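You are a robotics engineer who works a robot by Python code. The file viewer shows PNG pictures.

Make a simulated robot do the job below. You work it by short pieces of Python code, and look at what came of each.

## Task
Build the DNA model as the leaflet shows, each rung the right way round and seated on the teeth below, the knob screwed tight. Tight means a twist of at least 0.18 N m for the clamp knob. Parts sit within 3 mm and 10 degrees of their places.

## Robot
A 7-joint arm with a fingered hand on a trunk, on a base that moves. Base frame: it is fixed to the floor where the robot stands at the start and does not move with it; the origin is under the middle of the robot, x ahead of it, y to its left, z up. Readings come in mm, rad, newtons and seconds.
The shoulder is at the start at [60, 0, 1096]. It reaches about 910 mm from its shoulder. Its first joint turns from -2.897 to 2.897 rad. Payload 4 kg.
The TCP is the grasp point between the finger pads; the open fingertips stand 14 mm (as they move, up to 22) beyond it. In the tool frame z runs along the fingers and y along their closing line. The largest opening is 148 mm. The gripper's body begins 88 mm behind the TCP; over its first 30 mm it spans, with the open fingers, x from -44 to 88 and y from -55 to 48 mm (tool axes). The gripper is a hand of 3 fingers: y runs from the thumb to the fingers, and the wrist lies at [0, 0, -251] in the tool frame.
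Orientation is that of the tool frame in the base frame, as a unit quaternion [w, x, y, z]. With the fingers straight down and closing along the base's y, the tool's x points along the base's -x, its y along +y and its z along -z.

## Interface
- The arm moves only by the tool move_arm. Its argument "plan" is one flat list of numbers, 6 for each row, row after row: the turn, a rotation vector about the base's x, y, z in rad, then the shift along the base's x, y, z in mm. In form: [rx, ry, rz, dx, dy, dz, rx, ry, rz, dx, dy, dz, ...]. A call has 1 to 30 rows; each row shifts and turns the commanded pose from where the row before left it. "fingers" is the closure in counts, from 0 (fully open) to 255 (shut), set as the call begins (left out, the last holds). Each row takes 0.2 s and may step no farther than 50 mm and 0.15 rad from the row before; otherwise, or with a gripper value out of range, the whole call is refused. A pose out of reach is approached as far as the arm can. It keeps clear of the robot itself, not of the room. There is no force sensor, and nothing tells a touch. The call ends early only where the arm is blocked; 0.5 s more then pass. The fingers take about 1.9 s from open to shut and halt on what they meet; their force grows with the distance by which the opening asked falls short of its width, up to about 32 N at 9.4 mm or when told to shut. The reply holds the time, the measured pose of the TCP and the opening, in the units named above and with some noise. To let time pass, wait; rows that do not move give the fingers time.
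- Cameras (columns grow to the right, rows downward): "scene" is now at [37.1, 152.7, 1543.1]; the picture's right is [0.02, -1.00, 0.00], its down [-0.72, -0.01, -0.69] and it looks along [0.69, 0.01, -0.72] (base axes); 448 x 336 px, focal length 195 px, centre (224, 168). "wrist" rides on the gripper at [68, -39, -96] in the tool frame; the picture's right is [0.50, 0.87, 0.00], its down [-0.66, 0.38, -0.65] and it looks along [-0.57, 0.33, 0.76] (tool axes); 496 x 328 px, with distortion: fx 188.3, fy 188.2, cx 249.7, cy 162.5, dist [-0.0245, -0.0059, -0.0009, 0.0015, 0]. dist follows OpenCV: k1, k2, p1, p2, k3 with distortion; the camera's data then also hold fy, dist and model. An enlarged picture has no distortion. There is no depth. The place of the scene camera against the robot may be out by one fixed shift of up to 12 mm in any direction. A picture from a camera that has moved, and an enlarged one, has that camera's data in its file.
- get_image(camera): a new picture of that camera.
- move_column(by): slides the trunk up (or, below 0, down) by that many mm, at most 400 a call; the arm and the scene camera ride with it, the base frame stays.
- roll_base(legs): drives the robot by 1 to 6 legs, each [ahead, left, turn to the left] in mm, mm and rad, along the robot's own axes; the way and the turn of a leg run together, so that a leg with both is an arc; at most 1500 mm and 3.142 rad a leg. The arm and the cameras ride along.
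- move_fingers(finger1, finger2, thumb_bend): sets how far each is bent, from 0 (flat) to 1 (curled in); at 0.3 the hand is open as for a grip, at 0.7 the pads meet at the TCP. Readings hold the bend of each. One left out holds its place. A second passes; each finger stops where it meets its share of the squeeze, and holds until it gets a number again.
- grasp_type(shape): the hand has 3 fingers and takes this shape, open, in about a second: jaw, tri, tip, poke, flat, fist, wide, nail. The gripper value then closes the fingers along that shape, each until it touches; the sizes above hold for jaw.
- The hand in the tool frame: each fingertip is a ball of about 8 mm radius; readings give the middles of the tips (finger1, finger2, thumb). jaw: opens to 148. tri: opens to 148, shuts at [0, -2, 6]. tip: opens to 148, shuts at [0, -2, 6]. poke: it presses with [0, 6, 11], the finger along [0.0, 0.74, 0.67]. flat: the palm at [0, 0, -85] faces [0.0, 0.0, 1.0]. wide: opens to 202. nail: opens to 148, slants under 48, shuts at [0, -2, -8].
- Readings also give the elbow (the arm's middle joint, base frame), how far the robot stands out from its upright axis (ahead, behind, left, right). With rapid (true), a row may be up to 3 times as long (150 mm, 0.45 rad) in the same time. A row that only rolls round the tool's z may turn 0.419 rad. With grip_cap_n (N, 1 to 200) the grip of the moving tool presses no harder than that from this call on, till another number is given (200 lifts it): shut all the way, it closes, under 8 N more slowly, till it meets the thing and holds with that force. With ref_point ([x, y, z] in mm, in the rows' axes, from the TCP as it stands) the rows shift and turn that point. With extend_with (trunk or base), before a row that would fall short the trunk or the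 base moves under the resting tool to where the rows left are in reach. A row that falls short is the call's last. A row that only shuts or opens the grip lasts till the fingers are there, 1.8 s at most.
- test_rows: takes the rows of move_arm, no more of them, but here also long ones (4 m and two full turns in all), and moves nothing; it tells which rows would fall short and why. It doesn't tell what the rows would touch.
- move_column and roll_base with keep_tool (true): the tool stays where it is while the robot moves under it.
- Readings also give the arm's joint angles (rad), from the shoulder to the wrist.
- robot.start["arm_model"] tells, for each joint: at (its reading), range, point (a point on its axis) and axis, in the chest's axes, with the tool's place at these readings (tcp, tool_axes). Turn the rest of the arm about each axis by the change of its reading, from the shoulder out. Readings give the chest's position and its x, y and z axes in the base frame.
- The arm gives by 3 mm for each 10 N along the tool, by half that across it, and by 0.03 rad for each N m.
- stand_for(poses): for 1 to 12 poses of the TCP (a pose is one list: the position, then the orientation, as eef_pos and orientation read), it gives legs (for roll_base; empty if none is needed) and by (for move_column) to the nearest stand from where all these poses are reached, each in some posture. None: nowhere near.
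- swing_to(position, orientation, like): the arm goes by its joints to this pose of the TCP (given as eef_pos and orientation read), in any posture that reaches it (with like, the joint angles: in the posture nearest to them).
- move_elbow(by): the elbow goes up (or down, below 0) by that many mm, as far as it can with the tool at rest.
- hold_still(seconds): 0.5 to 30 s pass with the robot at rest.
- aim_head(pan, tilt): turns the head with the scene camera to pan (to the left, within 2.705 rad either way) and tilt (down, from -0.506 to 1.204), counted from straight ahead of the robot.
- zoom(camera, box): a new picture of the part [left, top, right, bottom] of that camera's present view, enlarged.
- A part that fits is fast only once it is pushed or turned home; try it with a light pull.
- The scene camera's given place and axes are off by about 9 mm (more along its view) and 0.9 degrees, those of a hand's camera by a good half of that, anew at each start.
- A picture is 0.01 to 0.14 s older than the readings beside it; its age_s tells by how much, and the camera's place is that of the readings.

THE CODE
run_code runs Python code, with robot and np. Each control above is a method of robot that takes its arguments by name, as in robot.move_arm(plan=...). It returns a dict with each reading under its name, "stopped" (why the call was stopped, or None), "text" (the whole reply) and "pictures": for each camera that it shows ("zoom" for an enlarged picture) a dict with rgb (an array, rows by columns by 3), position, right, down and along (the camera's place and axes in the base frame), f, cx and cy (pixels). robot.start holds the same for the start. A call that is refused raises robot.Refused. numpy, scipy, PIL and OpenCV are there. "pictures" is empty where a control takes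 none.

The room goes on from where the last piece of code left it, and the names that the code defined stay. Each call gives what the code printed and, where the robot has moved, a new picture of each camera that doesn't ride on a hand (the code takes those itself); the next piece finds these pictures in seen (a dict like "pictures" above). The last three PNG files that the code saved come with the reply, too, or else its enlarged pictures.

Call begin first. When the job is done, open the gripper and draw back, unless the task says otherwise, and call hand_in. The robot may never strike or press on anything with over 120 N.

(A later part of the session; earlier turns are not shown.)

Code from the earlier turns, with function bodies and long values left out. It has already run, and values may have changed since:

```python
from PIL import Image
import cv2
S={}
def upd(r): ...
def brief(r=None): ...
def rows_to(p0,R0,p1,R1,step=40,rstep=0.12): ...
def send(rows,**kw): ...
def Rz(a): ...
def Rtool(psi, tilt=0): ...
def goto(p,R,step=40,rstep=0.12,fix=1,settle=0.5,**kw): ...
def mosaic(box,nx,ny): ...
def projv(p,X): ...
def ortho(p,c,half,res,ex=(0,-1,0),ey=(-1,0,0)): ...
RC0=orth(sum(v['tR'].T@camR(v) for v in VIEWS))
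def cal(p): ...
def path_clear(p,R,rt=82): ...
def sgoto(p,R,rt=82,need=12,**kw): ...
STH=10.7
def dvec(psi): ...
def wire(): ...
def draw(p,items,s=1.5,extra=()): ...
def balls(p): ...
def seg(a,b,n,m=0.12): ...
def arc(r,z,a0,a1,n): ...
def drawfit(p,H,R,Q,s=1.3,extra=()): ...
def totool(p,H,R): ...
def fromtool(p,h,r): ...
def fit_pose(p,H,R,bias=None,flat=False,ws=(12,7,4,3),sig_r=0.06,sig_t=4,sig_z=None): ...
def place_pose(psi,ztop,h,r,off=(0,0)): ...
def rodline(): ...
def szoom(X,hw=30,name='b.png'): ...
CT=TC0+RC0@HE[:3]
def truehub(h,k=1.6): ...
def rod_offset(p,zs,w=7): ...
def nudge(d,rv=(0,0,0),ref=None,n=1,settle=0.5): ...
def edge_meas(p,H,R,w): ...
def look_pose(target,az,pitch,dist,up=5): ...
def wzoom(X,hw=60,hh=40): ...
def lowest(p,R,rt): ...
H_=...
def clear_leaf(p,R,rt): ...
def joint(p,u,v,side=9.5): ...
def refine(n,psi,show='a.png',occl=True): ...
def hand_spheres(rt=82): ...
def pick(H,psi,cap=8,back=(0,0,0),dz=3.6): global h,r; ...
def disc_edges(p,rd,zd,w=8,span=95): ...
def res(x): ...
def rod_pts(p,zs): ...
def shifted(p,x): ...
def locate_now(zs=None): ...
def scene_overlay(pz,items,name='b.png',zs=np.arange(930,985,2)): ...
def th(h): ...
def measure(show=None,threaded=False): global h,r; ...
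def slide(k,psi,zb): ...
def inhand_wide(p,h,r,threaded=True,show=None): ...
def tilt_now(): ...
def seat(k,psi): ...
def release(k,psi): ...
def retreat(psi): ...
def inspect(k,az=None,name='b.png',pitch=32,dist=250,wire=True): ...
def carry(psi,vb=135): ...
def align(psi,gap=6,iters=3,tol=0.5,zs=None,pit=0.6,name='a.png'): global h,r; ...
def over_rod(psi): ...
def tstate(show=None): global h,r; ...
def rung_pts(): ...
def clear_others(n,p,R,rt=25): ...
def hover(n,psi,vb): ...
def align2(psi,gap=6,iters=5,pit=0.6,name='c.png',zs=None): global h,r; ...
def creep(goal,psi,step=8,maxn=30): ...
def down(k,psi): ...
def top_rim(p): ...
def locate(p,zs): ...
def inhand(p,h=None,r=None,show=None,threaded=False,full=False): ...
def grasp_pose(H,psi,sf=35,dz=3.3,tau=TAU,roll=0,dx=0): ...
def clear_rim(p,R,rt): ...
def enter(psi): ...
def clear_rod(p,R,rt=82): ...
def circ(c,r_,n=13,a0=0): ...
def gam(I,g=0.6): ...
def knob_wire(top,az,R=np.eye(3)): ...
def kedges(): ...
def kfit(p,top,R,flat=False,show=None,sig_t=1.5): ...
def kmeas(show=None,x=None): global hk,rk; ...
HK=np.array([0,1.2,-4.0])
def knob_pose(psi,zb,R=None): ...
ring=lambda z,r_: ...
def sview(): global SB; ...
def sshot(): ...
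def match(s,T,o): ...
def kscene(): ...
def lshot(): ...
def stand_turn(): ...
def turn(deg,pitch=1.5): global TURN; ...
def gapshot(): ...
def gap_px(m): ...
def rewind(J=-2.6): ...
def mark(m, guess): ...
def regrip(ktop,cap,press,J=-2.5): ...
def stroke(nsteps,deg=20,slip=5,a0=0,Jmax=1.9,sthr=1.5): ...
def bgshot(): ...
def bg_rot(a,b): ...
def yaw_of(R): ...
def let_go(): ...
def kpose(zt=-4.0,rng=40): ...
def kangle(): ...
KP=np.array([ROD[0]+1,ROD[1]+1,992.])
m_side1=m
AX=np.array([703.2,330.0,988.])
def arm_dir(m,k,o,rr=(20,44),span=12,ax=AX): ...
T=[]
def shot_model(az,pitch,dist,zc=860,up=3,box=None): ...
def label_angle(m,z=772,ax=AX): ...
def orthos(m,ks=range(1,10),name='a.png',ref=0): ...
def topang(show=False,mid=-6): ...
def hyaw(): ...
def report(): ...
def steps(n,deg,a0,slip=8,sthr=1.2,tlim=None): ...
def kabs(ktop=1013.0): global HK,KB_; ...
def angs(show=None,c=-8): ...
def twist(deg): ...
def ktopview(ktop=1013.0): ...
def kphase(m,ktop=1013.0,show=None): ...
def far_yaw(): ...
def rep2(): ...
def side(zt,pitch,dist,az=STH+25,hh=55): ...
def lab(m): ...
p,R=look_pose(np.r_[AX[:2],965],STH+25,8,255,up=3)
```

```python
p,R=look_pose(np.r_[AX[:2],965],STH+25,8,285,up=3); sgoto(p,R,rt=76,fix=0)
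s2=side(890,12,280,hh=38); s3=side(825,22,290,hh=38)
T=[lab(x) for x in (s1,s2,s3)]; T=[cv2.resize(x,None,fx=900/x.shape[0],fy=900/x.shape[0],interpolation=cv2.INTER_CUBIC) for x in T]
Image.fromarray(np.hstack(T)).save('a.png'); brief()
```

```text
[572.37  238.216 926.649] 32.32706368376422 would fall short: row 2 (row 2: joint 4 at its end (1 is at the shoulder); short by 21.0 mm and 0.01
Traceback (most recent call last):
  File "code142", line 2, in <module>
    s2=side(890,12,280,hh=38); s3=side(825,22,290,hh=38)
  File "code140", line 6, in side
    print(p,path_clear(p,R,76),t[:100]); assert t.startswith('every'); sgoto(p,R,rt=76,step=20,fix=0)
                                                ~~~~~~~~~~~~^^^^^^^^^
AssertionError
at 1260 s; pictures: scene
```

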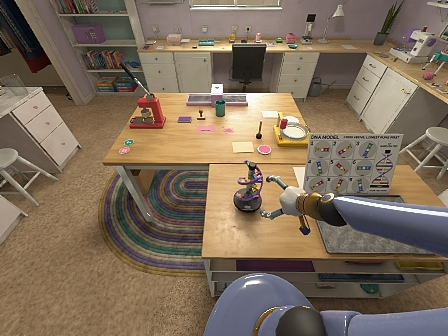

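```python
s2=side(890,26,285,hh=36); s3=side(825,32,310,hh=34)
T=[lab(x) for x in (s1,s2,s3)]; T=[cv2.resize(x,None,fx=900/x.shape[0],fy=900/x.shape[0],interpolation=cv2.INTER_CUBIC) for x in T]
Image.fromarray(np.hstack(T)).save('a.png'); brief()
```

```text
[579.775 243.538 966.413] 14.575117313752948 every row is in reach
fingertips at the last pose, as now bent (base frame): [[523.0, 274.0, 949.0],
[569.715 236.309 929.994] 16.278246791126858 every row is in reach
fingertips at the last pose, as now bent (base frame): [[513.0, 265.0, 913.0],
t 1262.6 p [568.3, 234.1, 930.3] q [0.146, -0.048, 0.984, 0.093] open 111.5 bend [0.4, 0.4, 0.41] 
  tips [[56.2, 31.9, 6.6], [-55.2, 32.2, 5.9], [-0.5, -63.5, 5.5]] J [-2.197, -0.276, -2.356, 2.375, 0.03, 0.283, -1.707]
at 1263 s; pictures: scene, a.png
```

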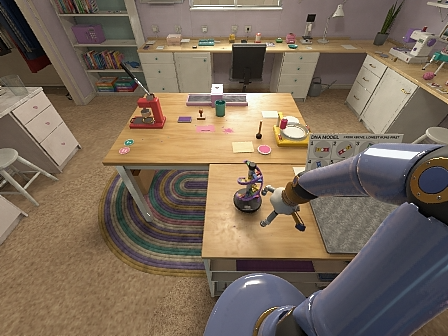

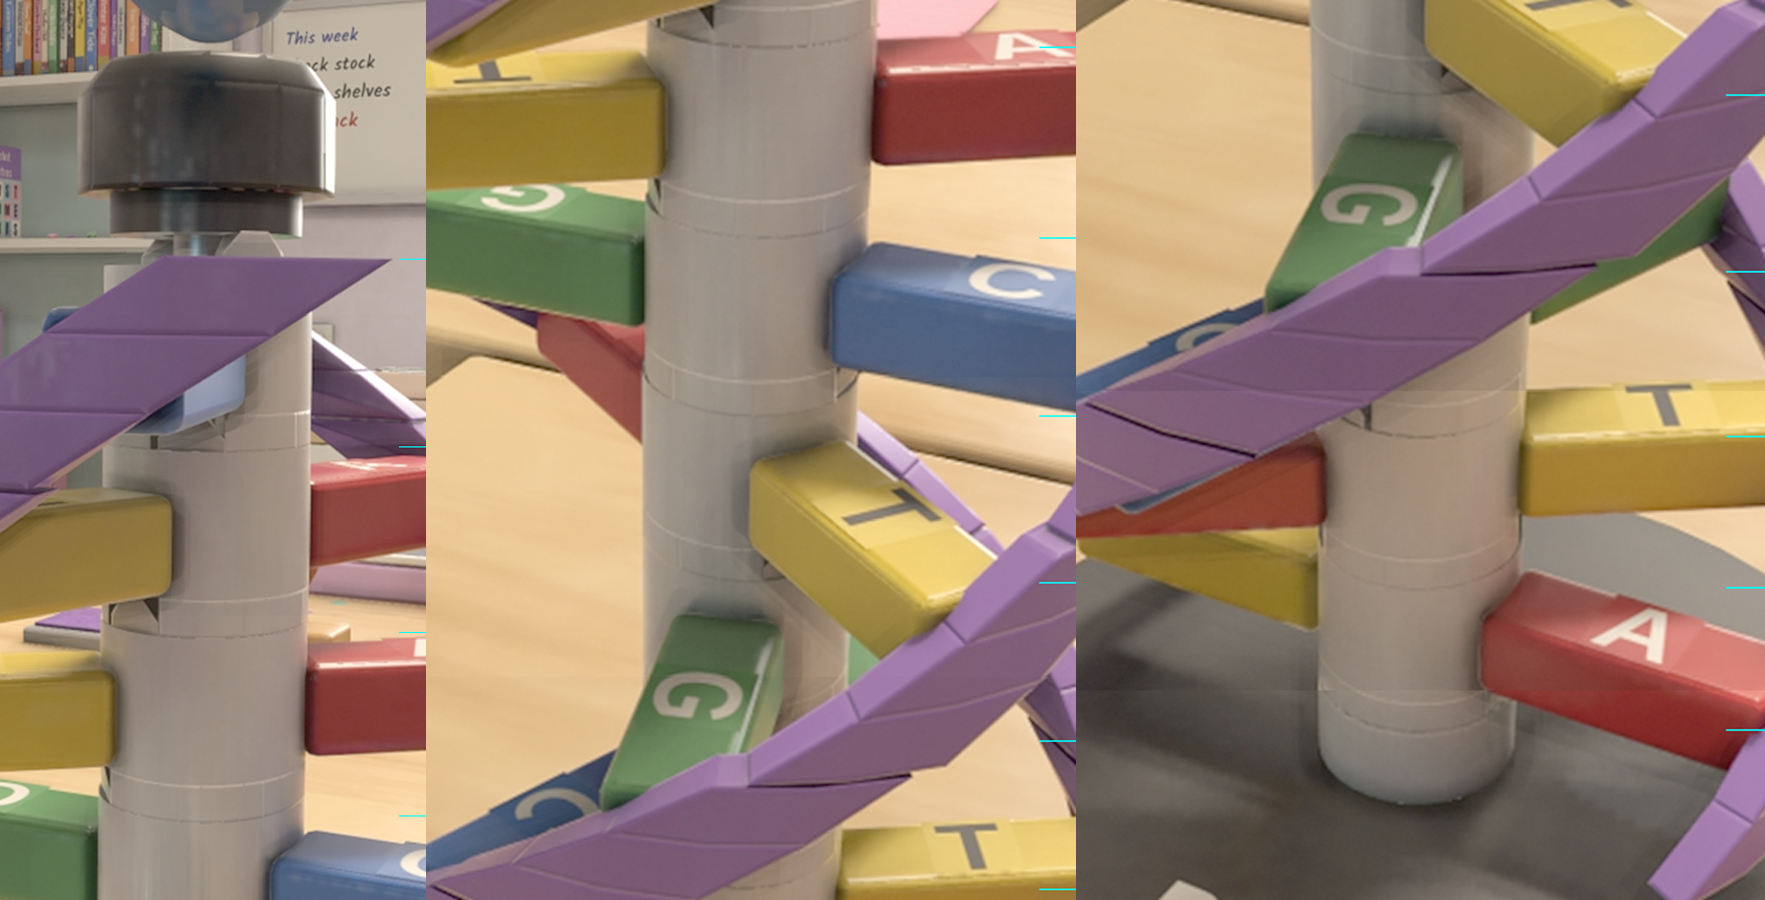

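```python
p,R=look_pose(KP,STH+25,25,290,up=3); sgoto(p,R,rt=76,fix=0,step=30)
p,R=look_pose(KP,STH+25,8,200,up=3); sgoto(p,R,rt=76,fix=0,step=20)
p,R=look_pose(KP,STH+25,0,175,up=3); sgoto(p,R,rt=76,step=15); brief()
m=wzoom(KP,30,20); m_side2=m; print(m['position'],m_side1['position'])
Image.fromarray(np.vstack([cv2.resize(gam(x['rgb'])[::-1,::-1][90:260],None,fx=2.5,fy=2.5,interpolation=cv2.INTER_CUBIC) for x in (m_side1,m_side2)])).save('a.png')
```

```text
t 1268.7 p [653.9, 296.0, 996.2] q [0.371, -0.044, 0.897, 0.236] open 111.6 bend [0.4, 0.4, 0.41] 
  tips [[56.2, 31.9, 6.6], [-55.2, 32.2, 5.9], [-0.5, -63.5, 5.5]] J [-1.744, -0.778, -1.74, 2.402, 0.654, -0.262, -2.559]
[560.443 227.145 993.64 ] [562.227 228.352 990.732]
at 1269 s; pictures: scene, a.png
```

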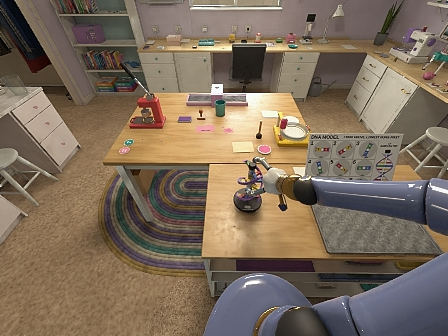

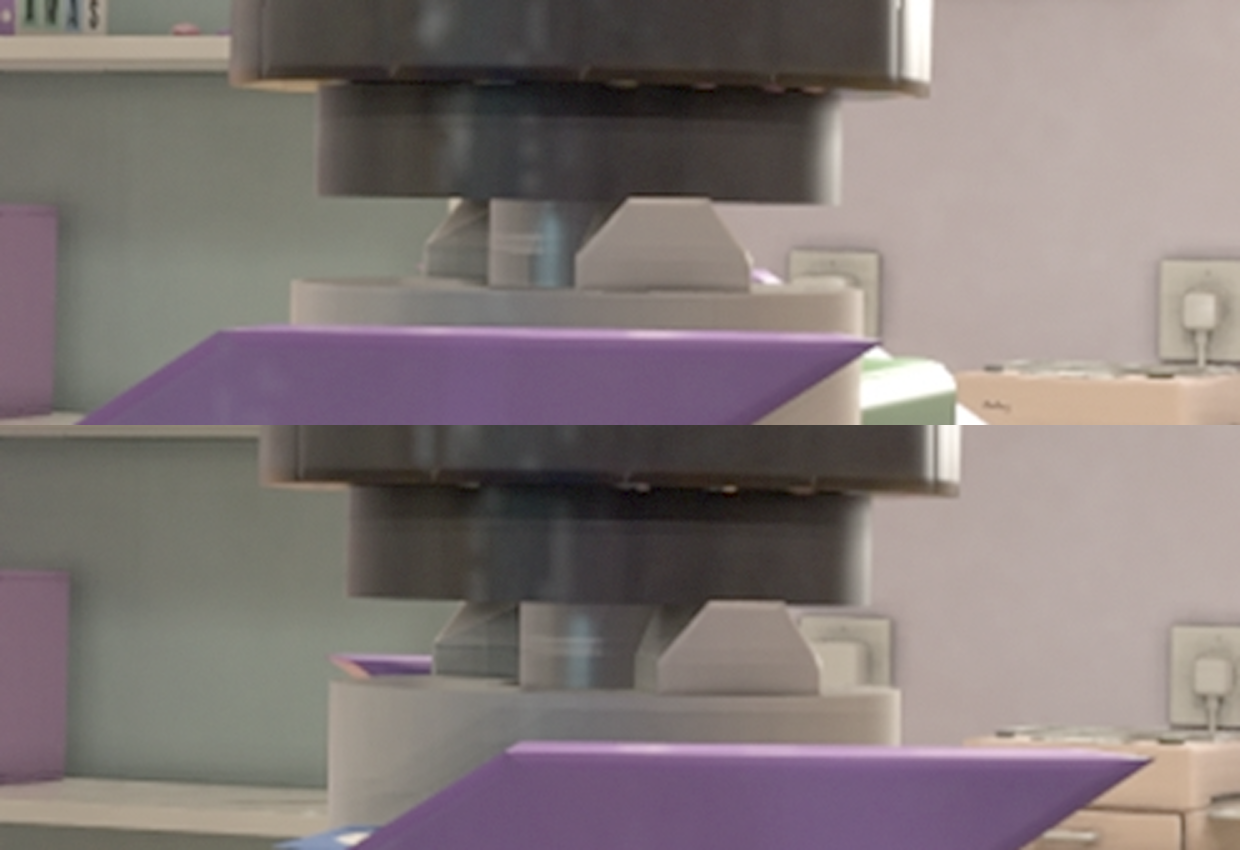

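```python
p,R=look_pose(KP,STH+25,8,215,up=3); sgoto(p,R,rt=76,fix=0,step=20)
p,R=look_pose(KP,STH+25,25,290,up=3); sgoto(p,R,rt=76,step=25,fix=0)
upd(robot.move_arm(plan=[0]*12,fingers=175))
Rg3=Rtool(113.1); pg=np.r_[AX[:2]-(Rg3@np.r_[HK[:2],0])[:2],1085.]; sgoto(pg,Rg3,rt=45,fix=0); brief()
upd(robot.move_elbow(by=100)); brief()
pg[2]=1035; goto(pg,Rg3,step=20); print(kphase(ktopview())[:2],topang())
L_=lshot(); I=ortho(L_,np.r_[AX[:2],772],80,0.25,ex=dvec(STH-90),ey=-dvec(STH)); Image.fromarray(I).save('a.png'); print(label_angle(L_),stand_turn())
```

```text
t 1275.6 p [705.2, 329.4, 1083.4] q [0.001, -0.203, 0.979, 0.001] open 46.2 bend [0.58, 0.58, 0.58] 
  tips [[27.5, 14.6, 5.7], [-27.4, 16.2, 6.0], [0.1, -31.0, 6.1]] J [-0.536, 0.665, -0.819, 1.23, 0.475, 1.433, -2.018]
t 1276.5 p [705.4, 328.7, 1083.9] q [0.002, -0.202, 0.979, 0.0] open 46.2 bend [0.58, 0.58, 0.58] 
  tips [[27.5, 14.6, 5.7], [-27.4, 16.2, 6.0], [0.1, -31.0, 6.1]] J [-0.34, 0.579, -0.452, 1.23, 0.246, 1.381, -1.876]
(np.float64(22.65328361409343), array([ 1.68, 21.5 , -0.2 , -1.5 ])) -3.75
(np.float64(-1.892018397683062), np.float64(-63.87480477190214), np.float64(0.6835892745908091)) (np.float64(-4.235217391304348), np.float64(-0.25), 0.784730851650238)
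at 1279 s; pictures: scene, a.png
```

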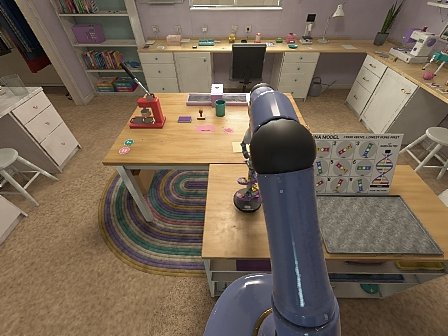

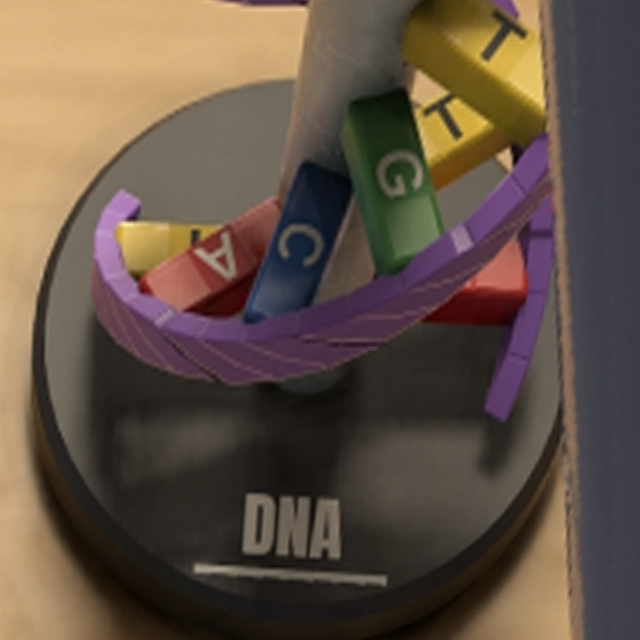

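```python
def stand2(m=None):
    m=m or lshot(); I=ortho(m,np.r_[AX[:2],772],80,0.25,ex=dvec(STH-90),ey=-dvec(STH)).astype(np.float32); G=I.min(2); T=cv2.morphologyEx(G,cv2.MORPH_TOPHAT,np.ones((25,1),np.uint8)); T[:470]=0; T[:,:120]=0; T[:,470:]=0
    n,lb,st,_=cv2.connectedComponentsWithStats((T>0.45*np.percentile(T[470:,120:470],99)).astype(np.uint8)); j=1+st[1:,2].argmax(); y,x=np.nonzero(cv2.dilate((lb==j).astype(np.uint8),np.ones((5,1),np.uint8))); w=T[y,x]
    c=np.array([(x*w).sum(),(y*w).sum()])/w.sum(); C=np.cov(np.c_[x,y].T,aweights=w); return -np.degrees(0.5*np.arctan2(2*C[0,1],C[0,0]-C[1,1])),(c-320)*0.25,st[j,2]*0.25
print([stand2() for i in range(2)])
pg[2]=1010; goto(pg,Rg3,step=8)
A0=regrip(1013.0,32,7.5,J=S['r']['joint angles'][6])
KA=None
def rep3():
    global KA
    ph=kphase(ktopview())[0]; KA=ph if KA is None else KA+((ph-KA+20)%30-20); t=topang(); s=stand2()
    print('hand %.2f'%hyaw(),'knob %.1f'%KA,'lag %.1f'%((KA-hyaw()+10)%30-10),'top %.2f'%t,'stand %.1f'%s[0],s[1].round(1),s[2],'| knob-stand %.1f top-stand %.1f'%(KA-s[0],t-s[0]),S['p']); return (KA-hyaw()+10)%30-10,t,s
lag,t,s0=rep3()
for i in range(9):
    r_=turn(5,pitch=0); lag,t,s=rep3()
    if r_.get('stopped') or abs(s[0]-s0[0])>2 or lag>13 or lag<-5: break
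a,b=let_go(); rep3()
```

```text
[(np.float64(-3.739728346148076), array([-8.495, 63.444]), np.float64(48.5)), (np.float64(-3.738483163018977), array([-8.486, 63.444]), np.float64(48.5))]
knob at [ 0.699  0.905 -4.3  ] -1.0 1.6791292244439722
knob at [ 0.66  0.26 -4.5 ] 1.0 1.72 move [-0.26 -1.11  0.  ] 1.2
knob at [-0.61  2.26 -1.8 ] 0.0 1.89 move [ 0.17  1.21 -0.  ] -1.5
t 1289.2 p [703.6, 328.4, 1006.8] q [0.002, -0.191, 0.982, -0.003] open 27.7 bend [0.64, 0.64, 0.63] 
  tips [[17.6, 10.1, 5.7], [-17.0, 10.9, 5.5], [0.0, -18.9, 5.2]] J [-0.339, 0.627, -0.422, 1.395, 0.26, 1.173, -1.873]
(np.float64(1.9789153920157363), np.float64(1.0), np.float64(-0.9159046542884766), np.float64(2.031593900148708)) (np.float64(-4.359782608695652), np.float64(-0.75), 0.7890780568122864)
hand 112.01 knob 23.2 lag 1.1 top -3.25 stand -3.7 [-8.8 63.5] 48.5 | knob-stand 26.9 top-stand 0.5 [ 703.6  328.4 1006.8]
hand 107.14 knob 22.3 lag 5.2 top -3.50 stand -3.7 [-8.5 63.5] 48.75 | knob-stand 26.1 top-stand 0.2 [ 703.9  328.5 1006.8]
hand 102.74 knob 20.4 lag 7.6 top -4.75 stand -3.7 [-8.7 63.4] 48.5 | knob-stand 24.1 top-stand -1.0 [ 704.   328.5 1006.6]
hand 97.68 knob 15.1 lag 7.5 top -9.25 stand -3.8 [-8.5 63.5] 48.5 | knob-stand 18.9 top-stand -5.5 [ 703.8  328.5 1006.6]
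hand 92.52 knob 4.4 lag 1.9 top -10.50 stand -3.8 [-8.6 63.6] 48.5 | knob-stand 8.2 top-stand -6.7 [ 702.   328.1 1008.1]
hand 87.82 knob 2.5 lag 4.7 top -12.00 stand -3.8 [-8.7 63.6] 48.5 | knob-stand 6.3 top-stand -8.2 [ 702.3  328.2 1008.1]
hand 83.00 knob -3.4 lag 3.6 top -12.75 stand -3.7 [-8.7 63.5] 48.5 | knob-stand 0.4 top-stand -9.0 [ 702.   328.2 1008.1]
hand 77.71 knob -10.0 lag 2.3 top -13.50 stand -3.8 [-8.7 63.5] 48.5 | knob-stand -6.2 top-stand -9.7 [ 701.7  328.3 1008.1]
hand 72.86 knob -12.5 lag 4.6 top -14.25 stand -3.8 [-8.3 63.5] 48.5 | knob-stand -8.7 top-stand -10.5 [ 701.8  328.2 1008. ]
hand 67.99 knob -13.8 lag 8.2 top -15.00 stand -3.8 [-11.3  63.4] 43.5 | knob-stand -9.9 top-stand -11.2 [ 701.9  328.  1008. ]
spring-back: dp [-0.7  0.1 -6.9] clockwise 0.0145 dJ [ 0.     0.003 -0.002  0.011  0.004 -0.009  0.009] camera [(0.0135, 0.0134, 51), (0.0127, 0.0086, 64), (-0.0062, 0.0213, 62)]
hand 67.16 knob -13.2 lag 9.6 top -14.75 stand -3.9 [-12.3  63.3] 41.75 | knob-stand -9.3 top-stand -10.9 [ 701.2  328.1 1001.1]
at 1303 s; pictures: scene, 3475_zoom.png, 3476_zoom.png, 3477_zoom.png
```

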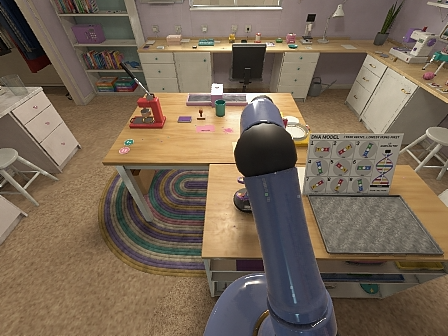

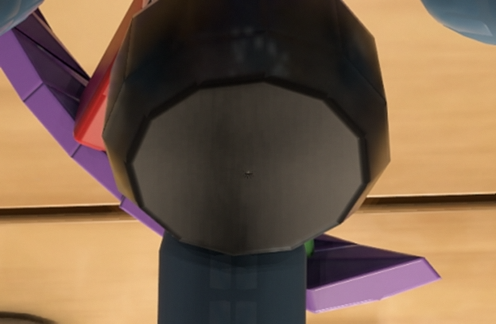

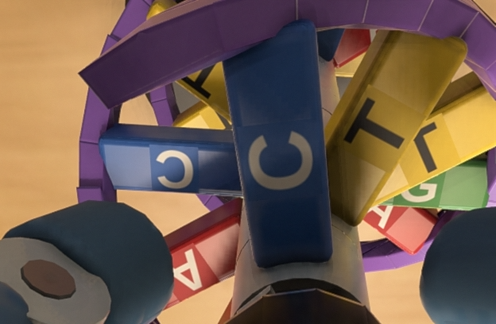

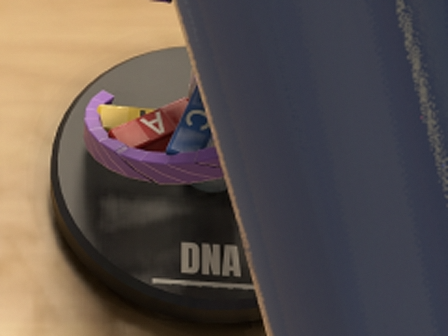

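```python
nudge([0,0,7],n=2)
A0=regrip(1013.0,32,8,J=S['r']['joint angles'][6]-1.0)
lag,t,s0=rep3()
for i in range(9):
    r_=turn(5,pitch=0); lag,t,s=rep3()
    if r_.get('stopped') or abs(s[0]-s0[0])>2 or lag>14 or lag<-5: break
a,b=let_go(); rep3()
```

```text
knob at [ 0.313  1.14  -6.099] 10.0 1.8083775247589664
knob at [ 1.38  0.62 -6.09] 1.0 1.77 move [-0.51 -1.41  0.01] 2.8
knob at [-0.43  1.06 -3.6 ] 0.0 1.77 move [ 0.4   0.22 -0.  ] 0.3
t 1313.0 p [701.8, 328.0, 1007.4] q [-0.001, -0.4, 0.917, -0.002] open 26.4 bend [0.64, 0.63, 0.63] 
  tips [[16.8, 10.0, 5.8], [-18.6, 10.0, 5.0], [-0.4, -18.2, 4.9]] J [-0.272, 0.616, -0.319, 1.389, 0.194, 1.169, -2.265]
(np.float64(1.8943780823874015), np.float64(0.0), np.float64(-1.4238845163684992), np.float64(2.072262485229366)) (np.float64(-4.608913043478261), np.float64(0.75), 0.7566344141960144)
hand 137.13 knob -13.2 lag -0.3 top -12.25 stand -3.9 [-8.9 63.5] 48.5 | knob-stand -9.3 top-stand -8.4 [ 701.8  328.  1007.4]
hand 132.31 knob -13.3 lag 4.4 top -13.00 stand -3.9 [-8.9 63.6] 48.5 | knob-stand -9.4 top-stand -9.1 [ 701.9  328.2 1007.4]
hand 127.67 knob -14.2 lag 8.1 top -14.50 stand -3.9 [-9.  63.6] 48.75 | knob-stand -10.3 top-stand -10.6 [ 703.3  329.1 1007.6]
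hand 123.10 knob -14.9 lag 12.0 top -15.25 stand -4.4 [-8.8 63.8] 48.5 | knob-stand -10.5 top-stand -10.9 [ 703.4  328.8 1007.5]
hand 117.91 knob -16.6 lag 15.5 top -17.25 stand -6.1 [-11.  64.] 48.5 | knob-stand -10.6 top-stand -11.2 [ 700.4  327.3 1007. ]
spring-back: dp [ 2.2  1.4 -4.5] clockwise 0.0165 dJ [-0.001  0.009 -0.001  0.002  0.004 -0.007  0.014] camera [(0.0153, 0.0074, 38), (0.0152, 0.006, 55), (0.0183, 0.0098, 71)]
hand 116.96 knob -16.4 lag 16.7 top -17.00 stand -6.4 [-11.8  64.4] 48.5 | knob-stand -10.0 top-stand -10.6 [ 702.6  328.7 1002.5]
at 1321 s; pictures: scene, 3529_zoom.png, 3530_zoom.png, 3531_zoom.png
```

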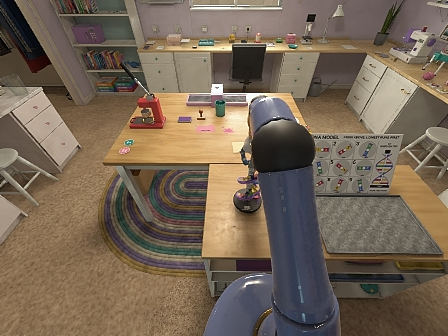

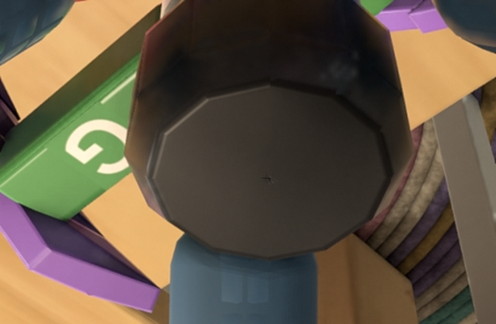

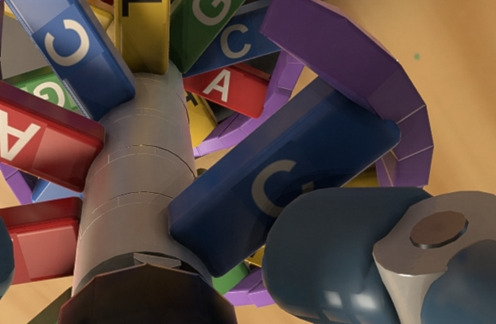

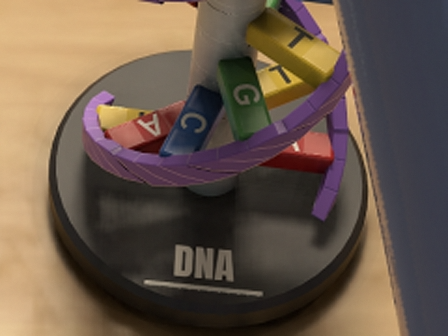

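```python
nudge([0,0,36],n=3)
upd(robot.move_arm(plan=[0]*12,fingers=140)); upd(robot.hold_still(seconds=0.5))
R_=Rtool(103); p_=np.r_[AX[:2]-(R_@np.r_[HK[:2],0])[:2],1037.]; goto(p_,R_,step=10); brief()
ph,b,J=kphase(ktopview()); t0=topang(); s=stand2(); print(ph,b,'top',t0,'stand',s)
T_=np.array(S['r']['fingertips']); mid=np.array([0,0.5*(T_[0,1]+T_[1,1]),0])
R2=Rtool(STH+90+288+t0+90-4); p2=np.r_[AX[:2]-(R2@mid)[:2],1037.]
goto(p2,R2,step=10); p2[2]=1008; goto(p2,R2,step=8); brief()
print(kphase(ktopview())[:2],angs())
m=cal(mosaic([150,60,370,230],3,2))
ex=balls(m)
for t in S['r']['fingertips'][:2]:
    c=S['p']+S['R']@np.array(t); ex.append([np.r_[c[:2],983.7]+1.5*dvec(a) for a in range(0,361,45)])
Image.fromarray(draw(dict(m,rgb=gam(m['rgb'])),[(np.r_[AX[:2],988],Rz(np.radians(STH+90+288+t0)))],1.0,ex)).save('a.png')
```

```text
t 1326.3 p [702.5, 328.8, 1036.7] q [0.0, -0.115, 0.993, 0.001] open 67.5 bend [0.52, 0.52, 0.51] 
  tips [[34.2, 21.9, 5.3], [-36.2, 20.9, 5.2], [0.7, -40.1, 4.7]] J [-0.347, 0.604, -0.45, 1.342, 0.265, 1.253, -1.721]
13.909073653474698 [ 1.68 12.5  -3.1   0.7 ] top -17.0 stand (np.float64(-6.391932139394615), array([-11.639,  64.358]), np.float64(48.5))
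t 1331.6 p [707.3, 306.4, 1009.5] q [0.0, -0.067, 0.998, -0.004] open 67.5 bend [0.52, 0.52, 0.51] 
  tips [[34.2, 21.9, 5.3], [-36.2, 20.9, 5.2], [0.7, -40.1, 4.7]] J [-0.319, 0.625, -0.456, 1.4, 0.276, 1.18, -1.676]
(np.float64(13.60605899491515), array([ 1.619, 13.5  , -1.   , -0.3  ])) [(-16.75, -19.0, -16.75), (-14.25, -17.25, -14.75), (-14.0, -14.25, -12.0), (-10.0, -9.5, -10.75)]
at 1332 s; pictures: scene, a.png
```

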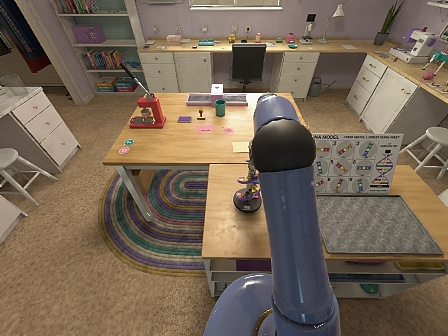

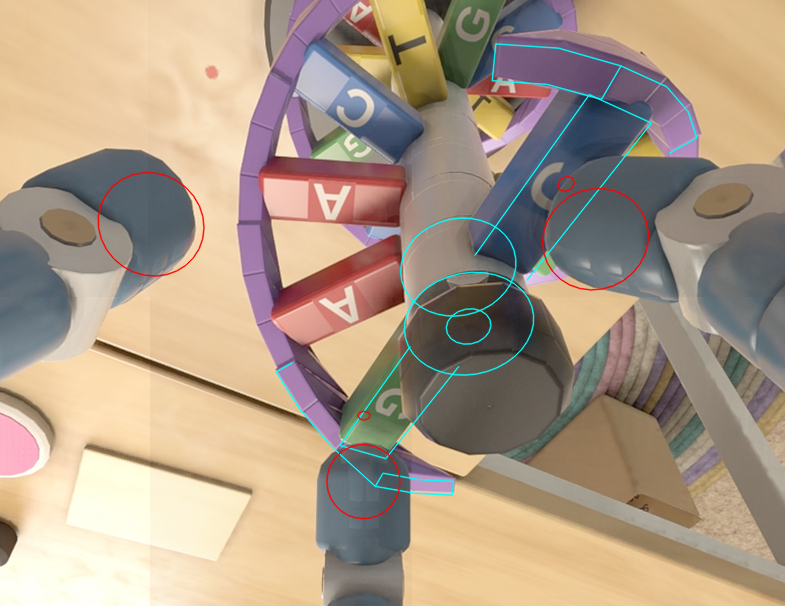

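```python
AX=np.array([701.9,329.8,988.])
nudge([-1.3,0.8,-9],n=3); print(S['p'])
zc=S['p'][2]
for dz in (-2,-2,-2,-2,-2,-2):
    nudge([0,0,dz],n=2); zc+=dz; print('cmd %.1f'%zc,S['p'],S['r']['fingertips'][:2])
def rep4():
    ph=kphase(ktopview())[0]; A=angs('a.png',c=-6); s=stand2()
    print('hand %.2f'%hyaw(),'knob phase %.1f'%ph,'rungs',A,'stand %.1f'%s[0],s[1].round(1),S['p']); return ph,A,s
def twist2(deg):
    ref=np.r_[AX[:2]-S['p'][:2],-14]; r_=send([[0,0,np.radians(deg)/2,0,0,0]]*2,ref_point=[float(x) for x in ref]); upd(robot.hold_still(seconds=0.5)); return r_
ph,A,s0=rep4()
for i in range(3):
    r_=twist2(3); ph,A,s=rep4()
    if r_.get('stopped') or abs(s[0]-s0[0])>2: break
Image.fromarray(np.hstack([gam(sshot(),0.8),lshot()['rgb']])).resize((1344,504)).save('b.png')
```

```text
[ 705.   307.6 1000.9]
cmd 998.9 [704.4 307.2 998.1] [[34.2, 21.9, 5.3], [-36.2, 20.9, 5.2]]
cmd 996.9 [705.4 307.4 996.6] [[35.7, 19.9, 5.9], [-36.2, 20.9, 5.2]]
cmd 994.9 [703.7 306.8 998.4] [[35.9, 19.8, 5.4], [-35.2, 20.3, 6.1]]
cmd 992.9 [706.4 305.8 996.1] [[35.7, 21.4, 5.6], [-36.0, 20.6, 6.0]]
cmd 990.9 [706.3 306.  996.5] [[35.7, 20.0, 5.8], [-35.3, 21.2, 6.0]]
cmd 988.9 [706.3 306.  996.4] [[35.7, 20.0, 5.8], [-35.3, 21.2, 6.0]]
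hand 97.68 knob phase 14.5 rungs [(-14.75, -16.5, -14.75), (-14.0, -13.75, -14.5), (-11.5, -14.75, -12.0), (-10.5, -9.75, -11.5)] stand -6.4 [-11.9  63.1] [706.3 306.  996.4]
hand 100.33 knob phase 14.0 rungs [(-16.75, -16.75, -14.0), (-14.25, -13.5, -14.5), (-11.5, -9.25, -12.0), (-10.75, -10.75, -11.75)] stand -6.4 [-12.  63.] [705.6 305.4 996.6]
hand 103.21 knob phase 15.4 rungs [(-14.5, -14.75, -14.5), (-12.5, -16.75, -13.0), (-10.0, -13.25, -10.5), (-8.75, -8.25, -9.75)] stand -6.4 [-12.  63.] [707.7 308.1 996.9]
hand 106.33 knob phase 17.4 rungs [(-10.25, -13.5, -10.25), (-10.75, -10.5, -11.25), (-8.25, -12.0, -8.75), (-7.0, -6.75, -8.5)] stand -6.3 [-11.9  63.2] [709.  307.2 996.9]
at 1344 s; pictures: scene, a.png, b.png
```

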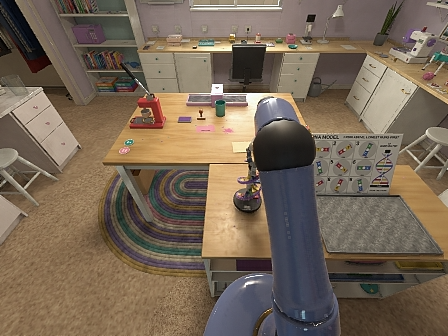

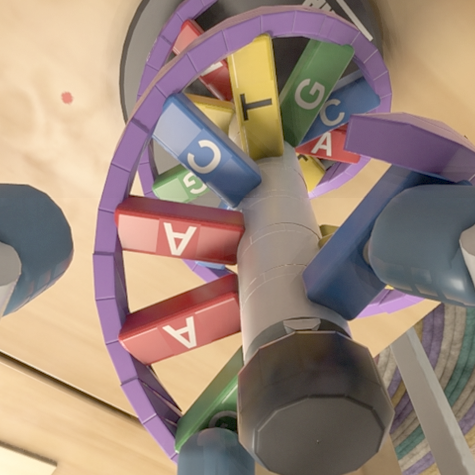

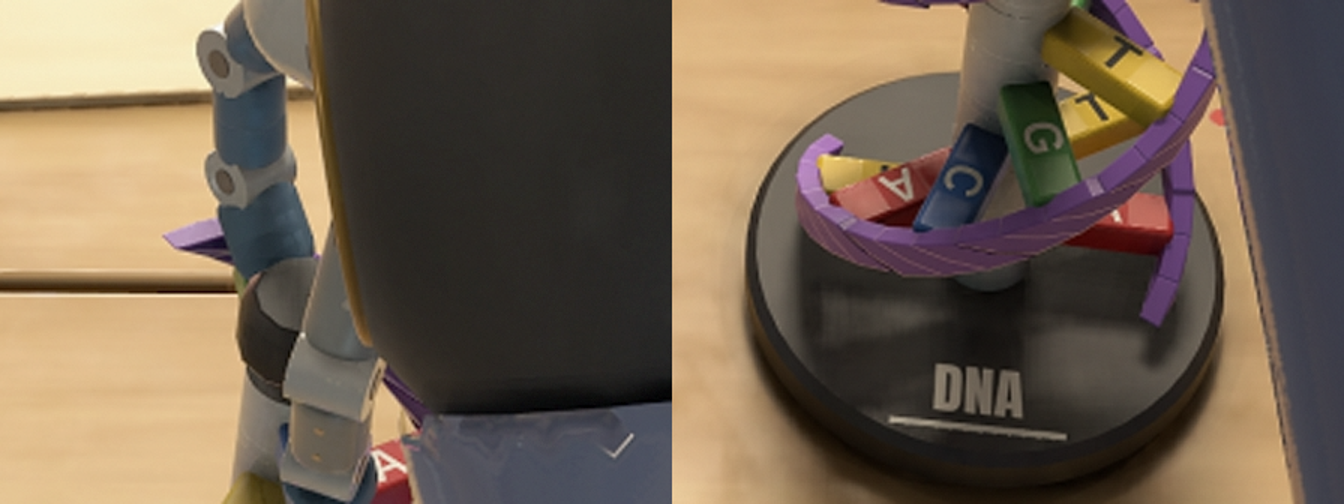

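```python
h0,k0=97.68,13.8
for i in range(5):
    r_=twist2(3); ph,A,s=rep4(); rel=(hyaw()-h0)-((ph-k0)%30); print('   finger lead %.1f'%rel)
    if r_.get('stopped') or abs(s[0]-s0[0])>2 or rel>10.5: break
nudge([0,0,20],n=5); ph,A,s=rep4(); brief()
```

```text
hand 109.45 knob phase 18.8 rungs [(-8.5, -19.5, -8.25), (-9.5, -9.0, -9.75), (-7.0, -5.0, -7.0), (-5.75, -5.0, -6.75)] stand -6.3 [-11.9  63.1] [709.3 307.5 995.9]
   finger lead 6.8
hand 112.37 knob phase 19.7 rungs [(-8.25, -18.75, -8.0), (-8.25, -7.75, -8.75), (-5.75, -9.25, -6.25), (-5.0, -4.0, -6.0)] stand -6.3 [-12.   63.1] [710.9 307.5 998. ]
   finger lead 8.8
hand 115.43 knob phase 20.7 rungs [(-7.5, -18.5, -7.5), (-7.5, -6.25, -7.75), (-4.25, -3.25, -4.75), (-3.5, -3.0, -5.25)] stand -6.3 [-12.  63.] [710.7 310.1 995.5]
   finger lead 10.8
hand 115.88 knob phase 21.2 rungs [(-8.5, -10.0, -8.5), (-7.25, -10.75, -7.25), (-4.25, -7.5, -4.75), (-3.75, -3.25, -4.0)] stand -6.3 [-12.  63.] [ 712.2  308.9 1008.1]
t 1350.0 p [712.2, 308.9, 1008.1] q [0.001, -0.224, 0.975, -0.001] open 67.4 bend [0.52, 0.52, 0.51] 
  tips [[35.9, 20.1, 6.0], [-35.9, 20.8, 6.4], [0.7, -40.1, 4.7]] J [-0.271, 0.628, -0.386, 1.374, 0.241, 1.182, -1.965]
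at 1350 s; pictures: scene, a.png
```

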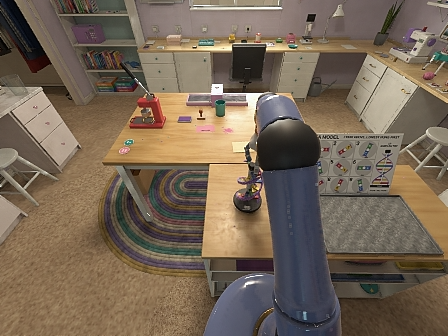

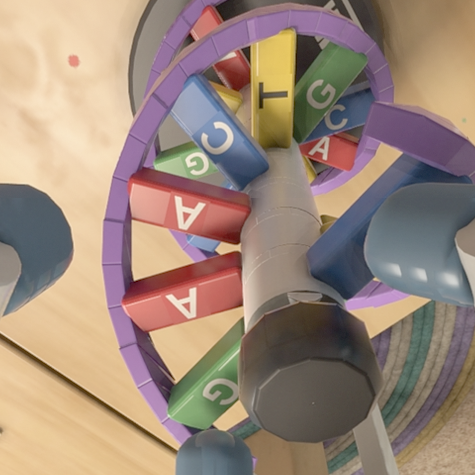

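```python
twist2(-6.5); twist2(-6.5); brief()
T_=np.array(S['r']['fingertips']); print('tips rel axis',[ (np.round(np.degrees(np.arctan2(*(S['p']+S['R']@t-AX)[1::-1])),1),np.round(np.linalg.norm((S['p']+S['R']@t-AX)[:2]),1)) for t in T_[:2]],'arm at',STH+90+288-8.5-360)
nudge([0,0,997.3-S['p'][2]],n=3); nudge([0,0,-9.5],n=5)
ph,A,s0=rep4(); h0,k0=hyaw(),ph
for i in range(7):
    r_=twist2(3); ph,A,s=rep4(); rel=(hyaw()-h0)-((ph-k0+5)%30-5); print('   finger lead %.1f'%rel)
    if r_.get('stopped') or abs(s[0]-s0[0])>2 or rel>10.5 or (ph-13.6)%30>14.5: break
nudge([0,0,20],n=5); ph,A,s=rep4(); brief()
```

```text
t 1352.5 p [705.7, 307.6, 1008.6] q [0.002, -0.112, 0.994, -0.002] open 67.4 bend [0.52, 0.52, 0.51] 
  tips [[35.9, 20.1, 6.0], [-35.9, 20.8, 6.4], [0.7, -40.1, 4.7]] J [-0.325, 0.628, -0.464, 1.403, 0.286, 1.176, -1.773]
tips rel axis [(np.float64(-163.4), np.float64(37.2)), (np.float64(10.0), np.float64(34.7))] arm at 20.19999999999999
hand 102.75 knob phase 21.3 rungs [(-9.75, -10.0, -9.75), (-7.0, -7.0, -7.5), (-4.75, -3.25, -5.25), (-3.75, -3.75, -4.5)] stand -6.3 [-11.9  63.1] [706.4 307.8 996.7]
hand 105.51 knob phase 21.8 rungs [(-8.5, -8.25, -8.5), (-6.25, -10.0, -7.0), (-4.0, -2.75, -4.5), (-3.0, -3.0, -4.25)] stand -6.3 [-12.2  63. ] [707.4 308.8 997.1]
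   finger lead 2.3
hand 108.19 knob phase 23.7 rungs [(-6.5, -6.75, -6.5), (-4.5, -4.25, -5.0), (-2.25, -1.0, -2.75), (-2.25, -2.0, -2.25)] stand -6.3 [-12.1  63. ] [708.  308.5 996.5]
   finger lead 3.0
hand 111.43 knob phase 24.9 rungs [(-19.0, -18.75, -20.0), (-3.5, -3.25, -4.25), (-1.25, 0.0, -1.75), (-0.75, -0.5, -1.75)] stand -6.3 [-12.   63.1] [709.5 308.  996.2]
   finger lead 5.1
hand 114.35 knob phase 25.2 rungs [(-18.25, -18.25, -4.75), (-3.75, -2.75, -4.0), (-0.75, 0.5, -1.5), (-0.5, -0.5, -1.0)] stand -6.3 [-12.  63.] [710.  309.3 995.9]
   finger lead 7.7
hand 117.54 knob phase 25.3 rungs [(-18.0, -18.25, -3.5), (-3.0, -2.5, -3.5), (-0.75, 0.75, -1.25), (0.0, 0.0, -1.0)] stand -6.3 [-12.1  63. ] [711.3 310.1 996.3]
   finger lead 10.8
hand 117.77 knob phase 25.4 rungs [(-5.25, -6.0, -5.0), (-3.75, -6.75, -3.75), (-1.25, -4.0, -1.5), (-0.25, 0.25, -1.75)] stand -6.3 [-12.2  63. ] [ 712.4  308.9 1006.9]
t 1364.3 p [712.4, 308.9, 1006.9] q [0.0, -0.24, 0.971, -0.003] open 67.8 bend [0.52, 0.52, 0.51] 
  tips [[36.2, 21.3, 6.6], [-35.7, 21.6, 7.1], [0.7, -40.1, 4.7]] J [-0.274, 0.635, -0.386, 1.37, 0.236, 1.182, -1.995]
at 1364 s; pictures: scene, a.png
```

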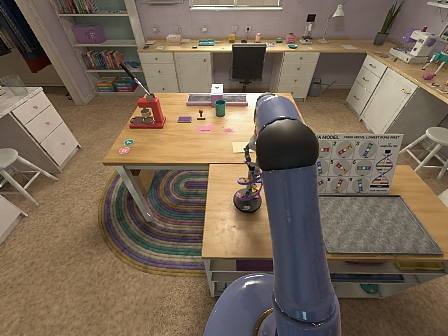

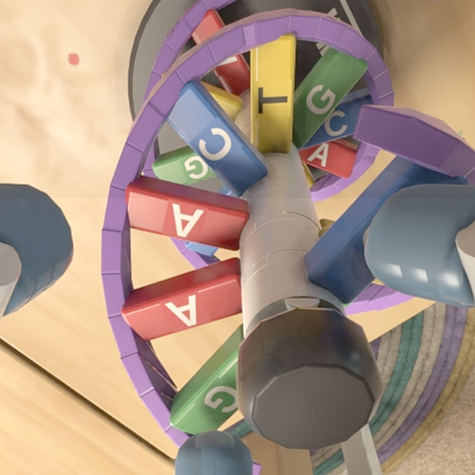

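```python
nudge([0,0,31],n=3)
upd(robot.move_arm(plan=[0]*12,fingers=175))
Rg3=Rtool(115.4); pg=np.r_[AX[:2]-(Rg3@np.r_[HK[:2],0])[:2],1038.]; goto(pg,Rg3,step=10); pg[2]=1010; goto(pg,Rg3,step=8); brief()
KA=None; rep3()
A0=regrip(1013.0,32,8,J=S['r']['joint angles'][6])
lag,t,s0=rep3()
for i in range(14):
    r_=turn(2,pitch=0); lag,t,s=rep3()
    if r_.get('stopped') or abs(s[0]-s0[0])>1 or lag>13 or t-s[0]<-5.6: break
```

```text
t 1372.2 p [703.5, 328.7, 1010.3] q [0.0, -0.223, 0.975, -0.001] open 45.8 bend [0.57, 0.58, 0.58] 
  tips [[27.2, 15.7, 5.7], [-26.9, 15.1, 6.2], [0.4, -31.1, 6.6]] J [-0.323, 0.62, -0.4, 1.389, 0.244, 1.183, -1.93]
hand 115.77 knob 25.4 lag -0.3 top -5.25 stand -6.3 [-12.2  63. ] 48.5 | knob-stand 31.7 top-stand 1.1 [ 703.5  328.7 1010.3]
knob at [ 1.184  1.418 -2.7  ] -2.0 1.859663759887901
knob at [ 1.37  1.44 -3.  ] 2.0 1.9 move [-1.35 -0.33  0.  ] -0.3
knob at [ 1.37  1.44 -3.  ] 2.0 1.91 move [-1.35 -0.33  0.  ] -0.3
t 1379.8 p [700.5, 327.5, 1008.0] q [0.0, -0.207, 0.978, 0.0] open 26.9 bend [0.64, 0.63, 0.63] 
  tips [[16.5, 10.4, 4.6], [-18.5, 10.2, 4.9], [0.1, -19.1, 4.9]] J [-0.326, 0.618, -0.401, 1.403, 0.248, 1.169, -1.899]
(np.float64(1.942026778833026), np.float64(1.0), np.float64(-1.2742709100863523), np.float64(1.4396458687101752)) (np.float64(-7.598478260869565), np.float64(0.5), 0.6024143099784851)
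hand 113.90 knob 25.3 lag 1.4 top -5.25 stand -6.3 [-11.9  63.1] 48.5 | knob-stand 31.6 top-stand 1.1 [ 700.5  327.5 1008. ]
hand 112.15 knob 25.1 lag 3.0 top -5.75 stand -6.4 [-12.  63.] 48.5 | knob-stand 31.5 top-stand 0.6 [ 700.6  327.6 1007.9]
hand 109.92 knob 24.3 lag 4.4 top -5.75 stand -6.3 [-11.9  63.1] 48.5 | knob-stand 30.6 top-stand 0.6 [ 700.8  327.5 1008. ]
hand 108.06 knob 23.7 lag 5.6 top -6.50 stand -6.4 [-11.9  63.1] 48.5 | knob-stand 30.0 top-stand -0.1 [ 700.8  327.5 1007.9]
hand 106.44 knob 23.1 lag 6.6 top -7.00 stand -6.3 [-11.7  63.2] 48.25 | knob-stand 29.4 top-stand -0.7 [ 700.9  327.4 1007.8]
hand 104.48 knob 21.7 lag 7.3 top -8.00 stand -6.3 [-11.8  63.1] 48.25 | knob-stand 28.1 top-stand -1.7 [ 700.8  327.4 1007.8]
hand 102.17 knob 16.7 lag 4.5 top -9.50 stand -6.3 [-11.9  63. ] 48.5 | knob-stand 23.0 top-stand -3.2 [ 700.5  327.5 1007.7]
hand 100.33 knob 15.8 lag 5.5 top -10.25 stand -6.4 [-11.7  63. ] 48.25 | knob-stand 22.2 top-stand -3.9 [ 700.4  327.5 1007.7]
hand 98.95 knob 15.2 lag 6.2 top -10.75 stand -6.3 [-11.9  63. ] 48.5 | knob-stand 21.5 top-stand -4.4 [ 700.4  327.5 1007.8]
hand 96.77 knob 13.8 lag 7.0 top -11.75 stand -6.4 [-11.9  63.1] 48.5 | knob-stand 20.2 top-stand -5.4 [ 700.3  327.5 1007.7]
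hand 94.82 knob 13.5 lag 8.7 top -11.75 stand -6.4 [-12.   63.1] 48.25 | knob-stand 19.9 top-stand -5.4 [ 700.5  327.5 1007.7]
hand 93.21 knob 13.8 lag 10.6 top -11.75 stand -6.4 [-11.8  63.1] 48.5 | knob-stand 20.2 top-stand -5.3 [ 700.6  327.4 1007.8]
hand 91.38 knob 13.4 lag 12.1 top -11.50 stand -6.4 [-11.9  63. ] 48.5 | knob-stand 19.8 top-stand -5.1 [ 700.5  327.3 1007.7]
hand 88.39 knob 7.9 lag 9.5 top 0.00 stand -28.5 [-25.3  46.7] 38.25 | knob-stand 36.4 top-stand 28.5 [ 702.6  328.  1006.1]
at 1394 s; pictures: scene, 3773_zoom.png, 3774_zoom.png, 3775_zoom.png
```

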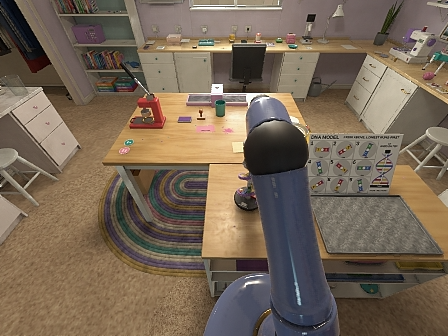

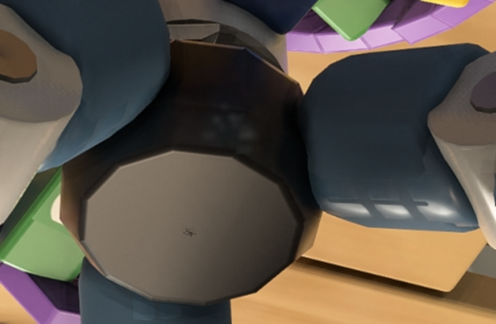

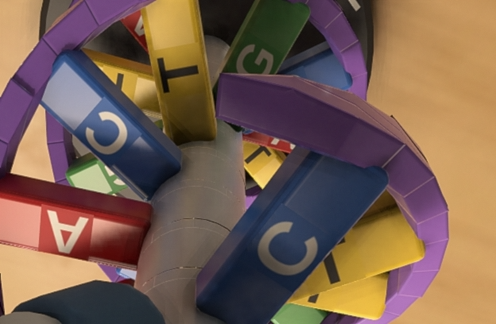

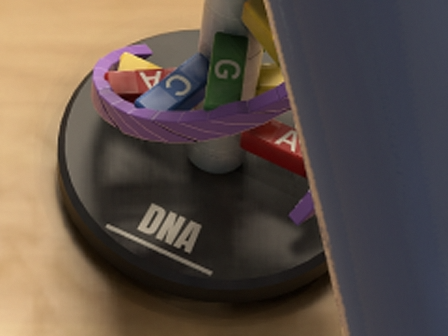

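```python
upd(robot.hold_still(seconds=0.5)); brief()
pz=szoom(np.r_[AX[:2],860],48,name='a.png')
L_=lshot(); Image.fromarray(np.hstack([gam(sshot(),0.8),L_['rgb']])).resize((1344,504)).save('b.png')
m=cal(mosaic([170,10,330,230],2,3)); Image.fromarray(gam(m['rgb'])).save('c.png'); print(stand2())
```

```text
t 1394.6 p [702.5, 328.0, 1006.4] q [0.008, 0.017, 1.0, -0.001] open 28.1 bend [0.7, 0.6, 0.63] 
  tips [[5.8, 13.7, 1.9], [-28.8, 5.7, 4.8], [0.1, -18.2, 3.8]] J [-0.38, 0.627, -0.483, 1.415, 0.297, 1.157, -1.484]
(np.float64(-28.53222819060129), array([-25.204,  46.732]), np.float64(38.5))
at 1395 s; pictures: scene, a.png, b.png, c.png
```

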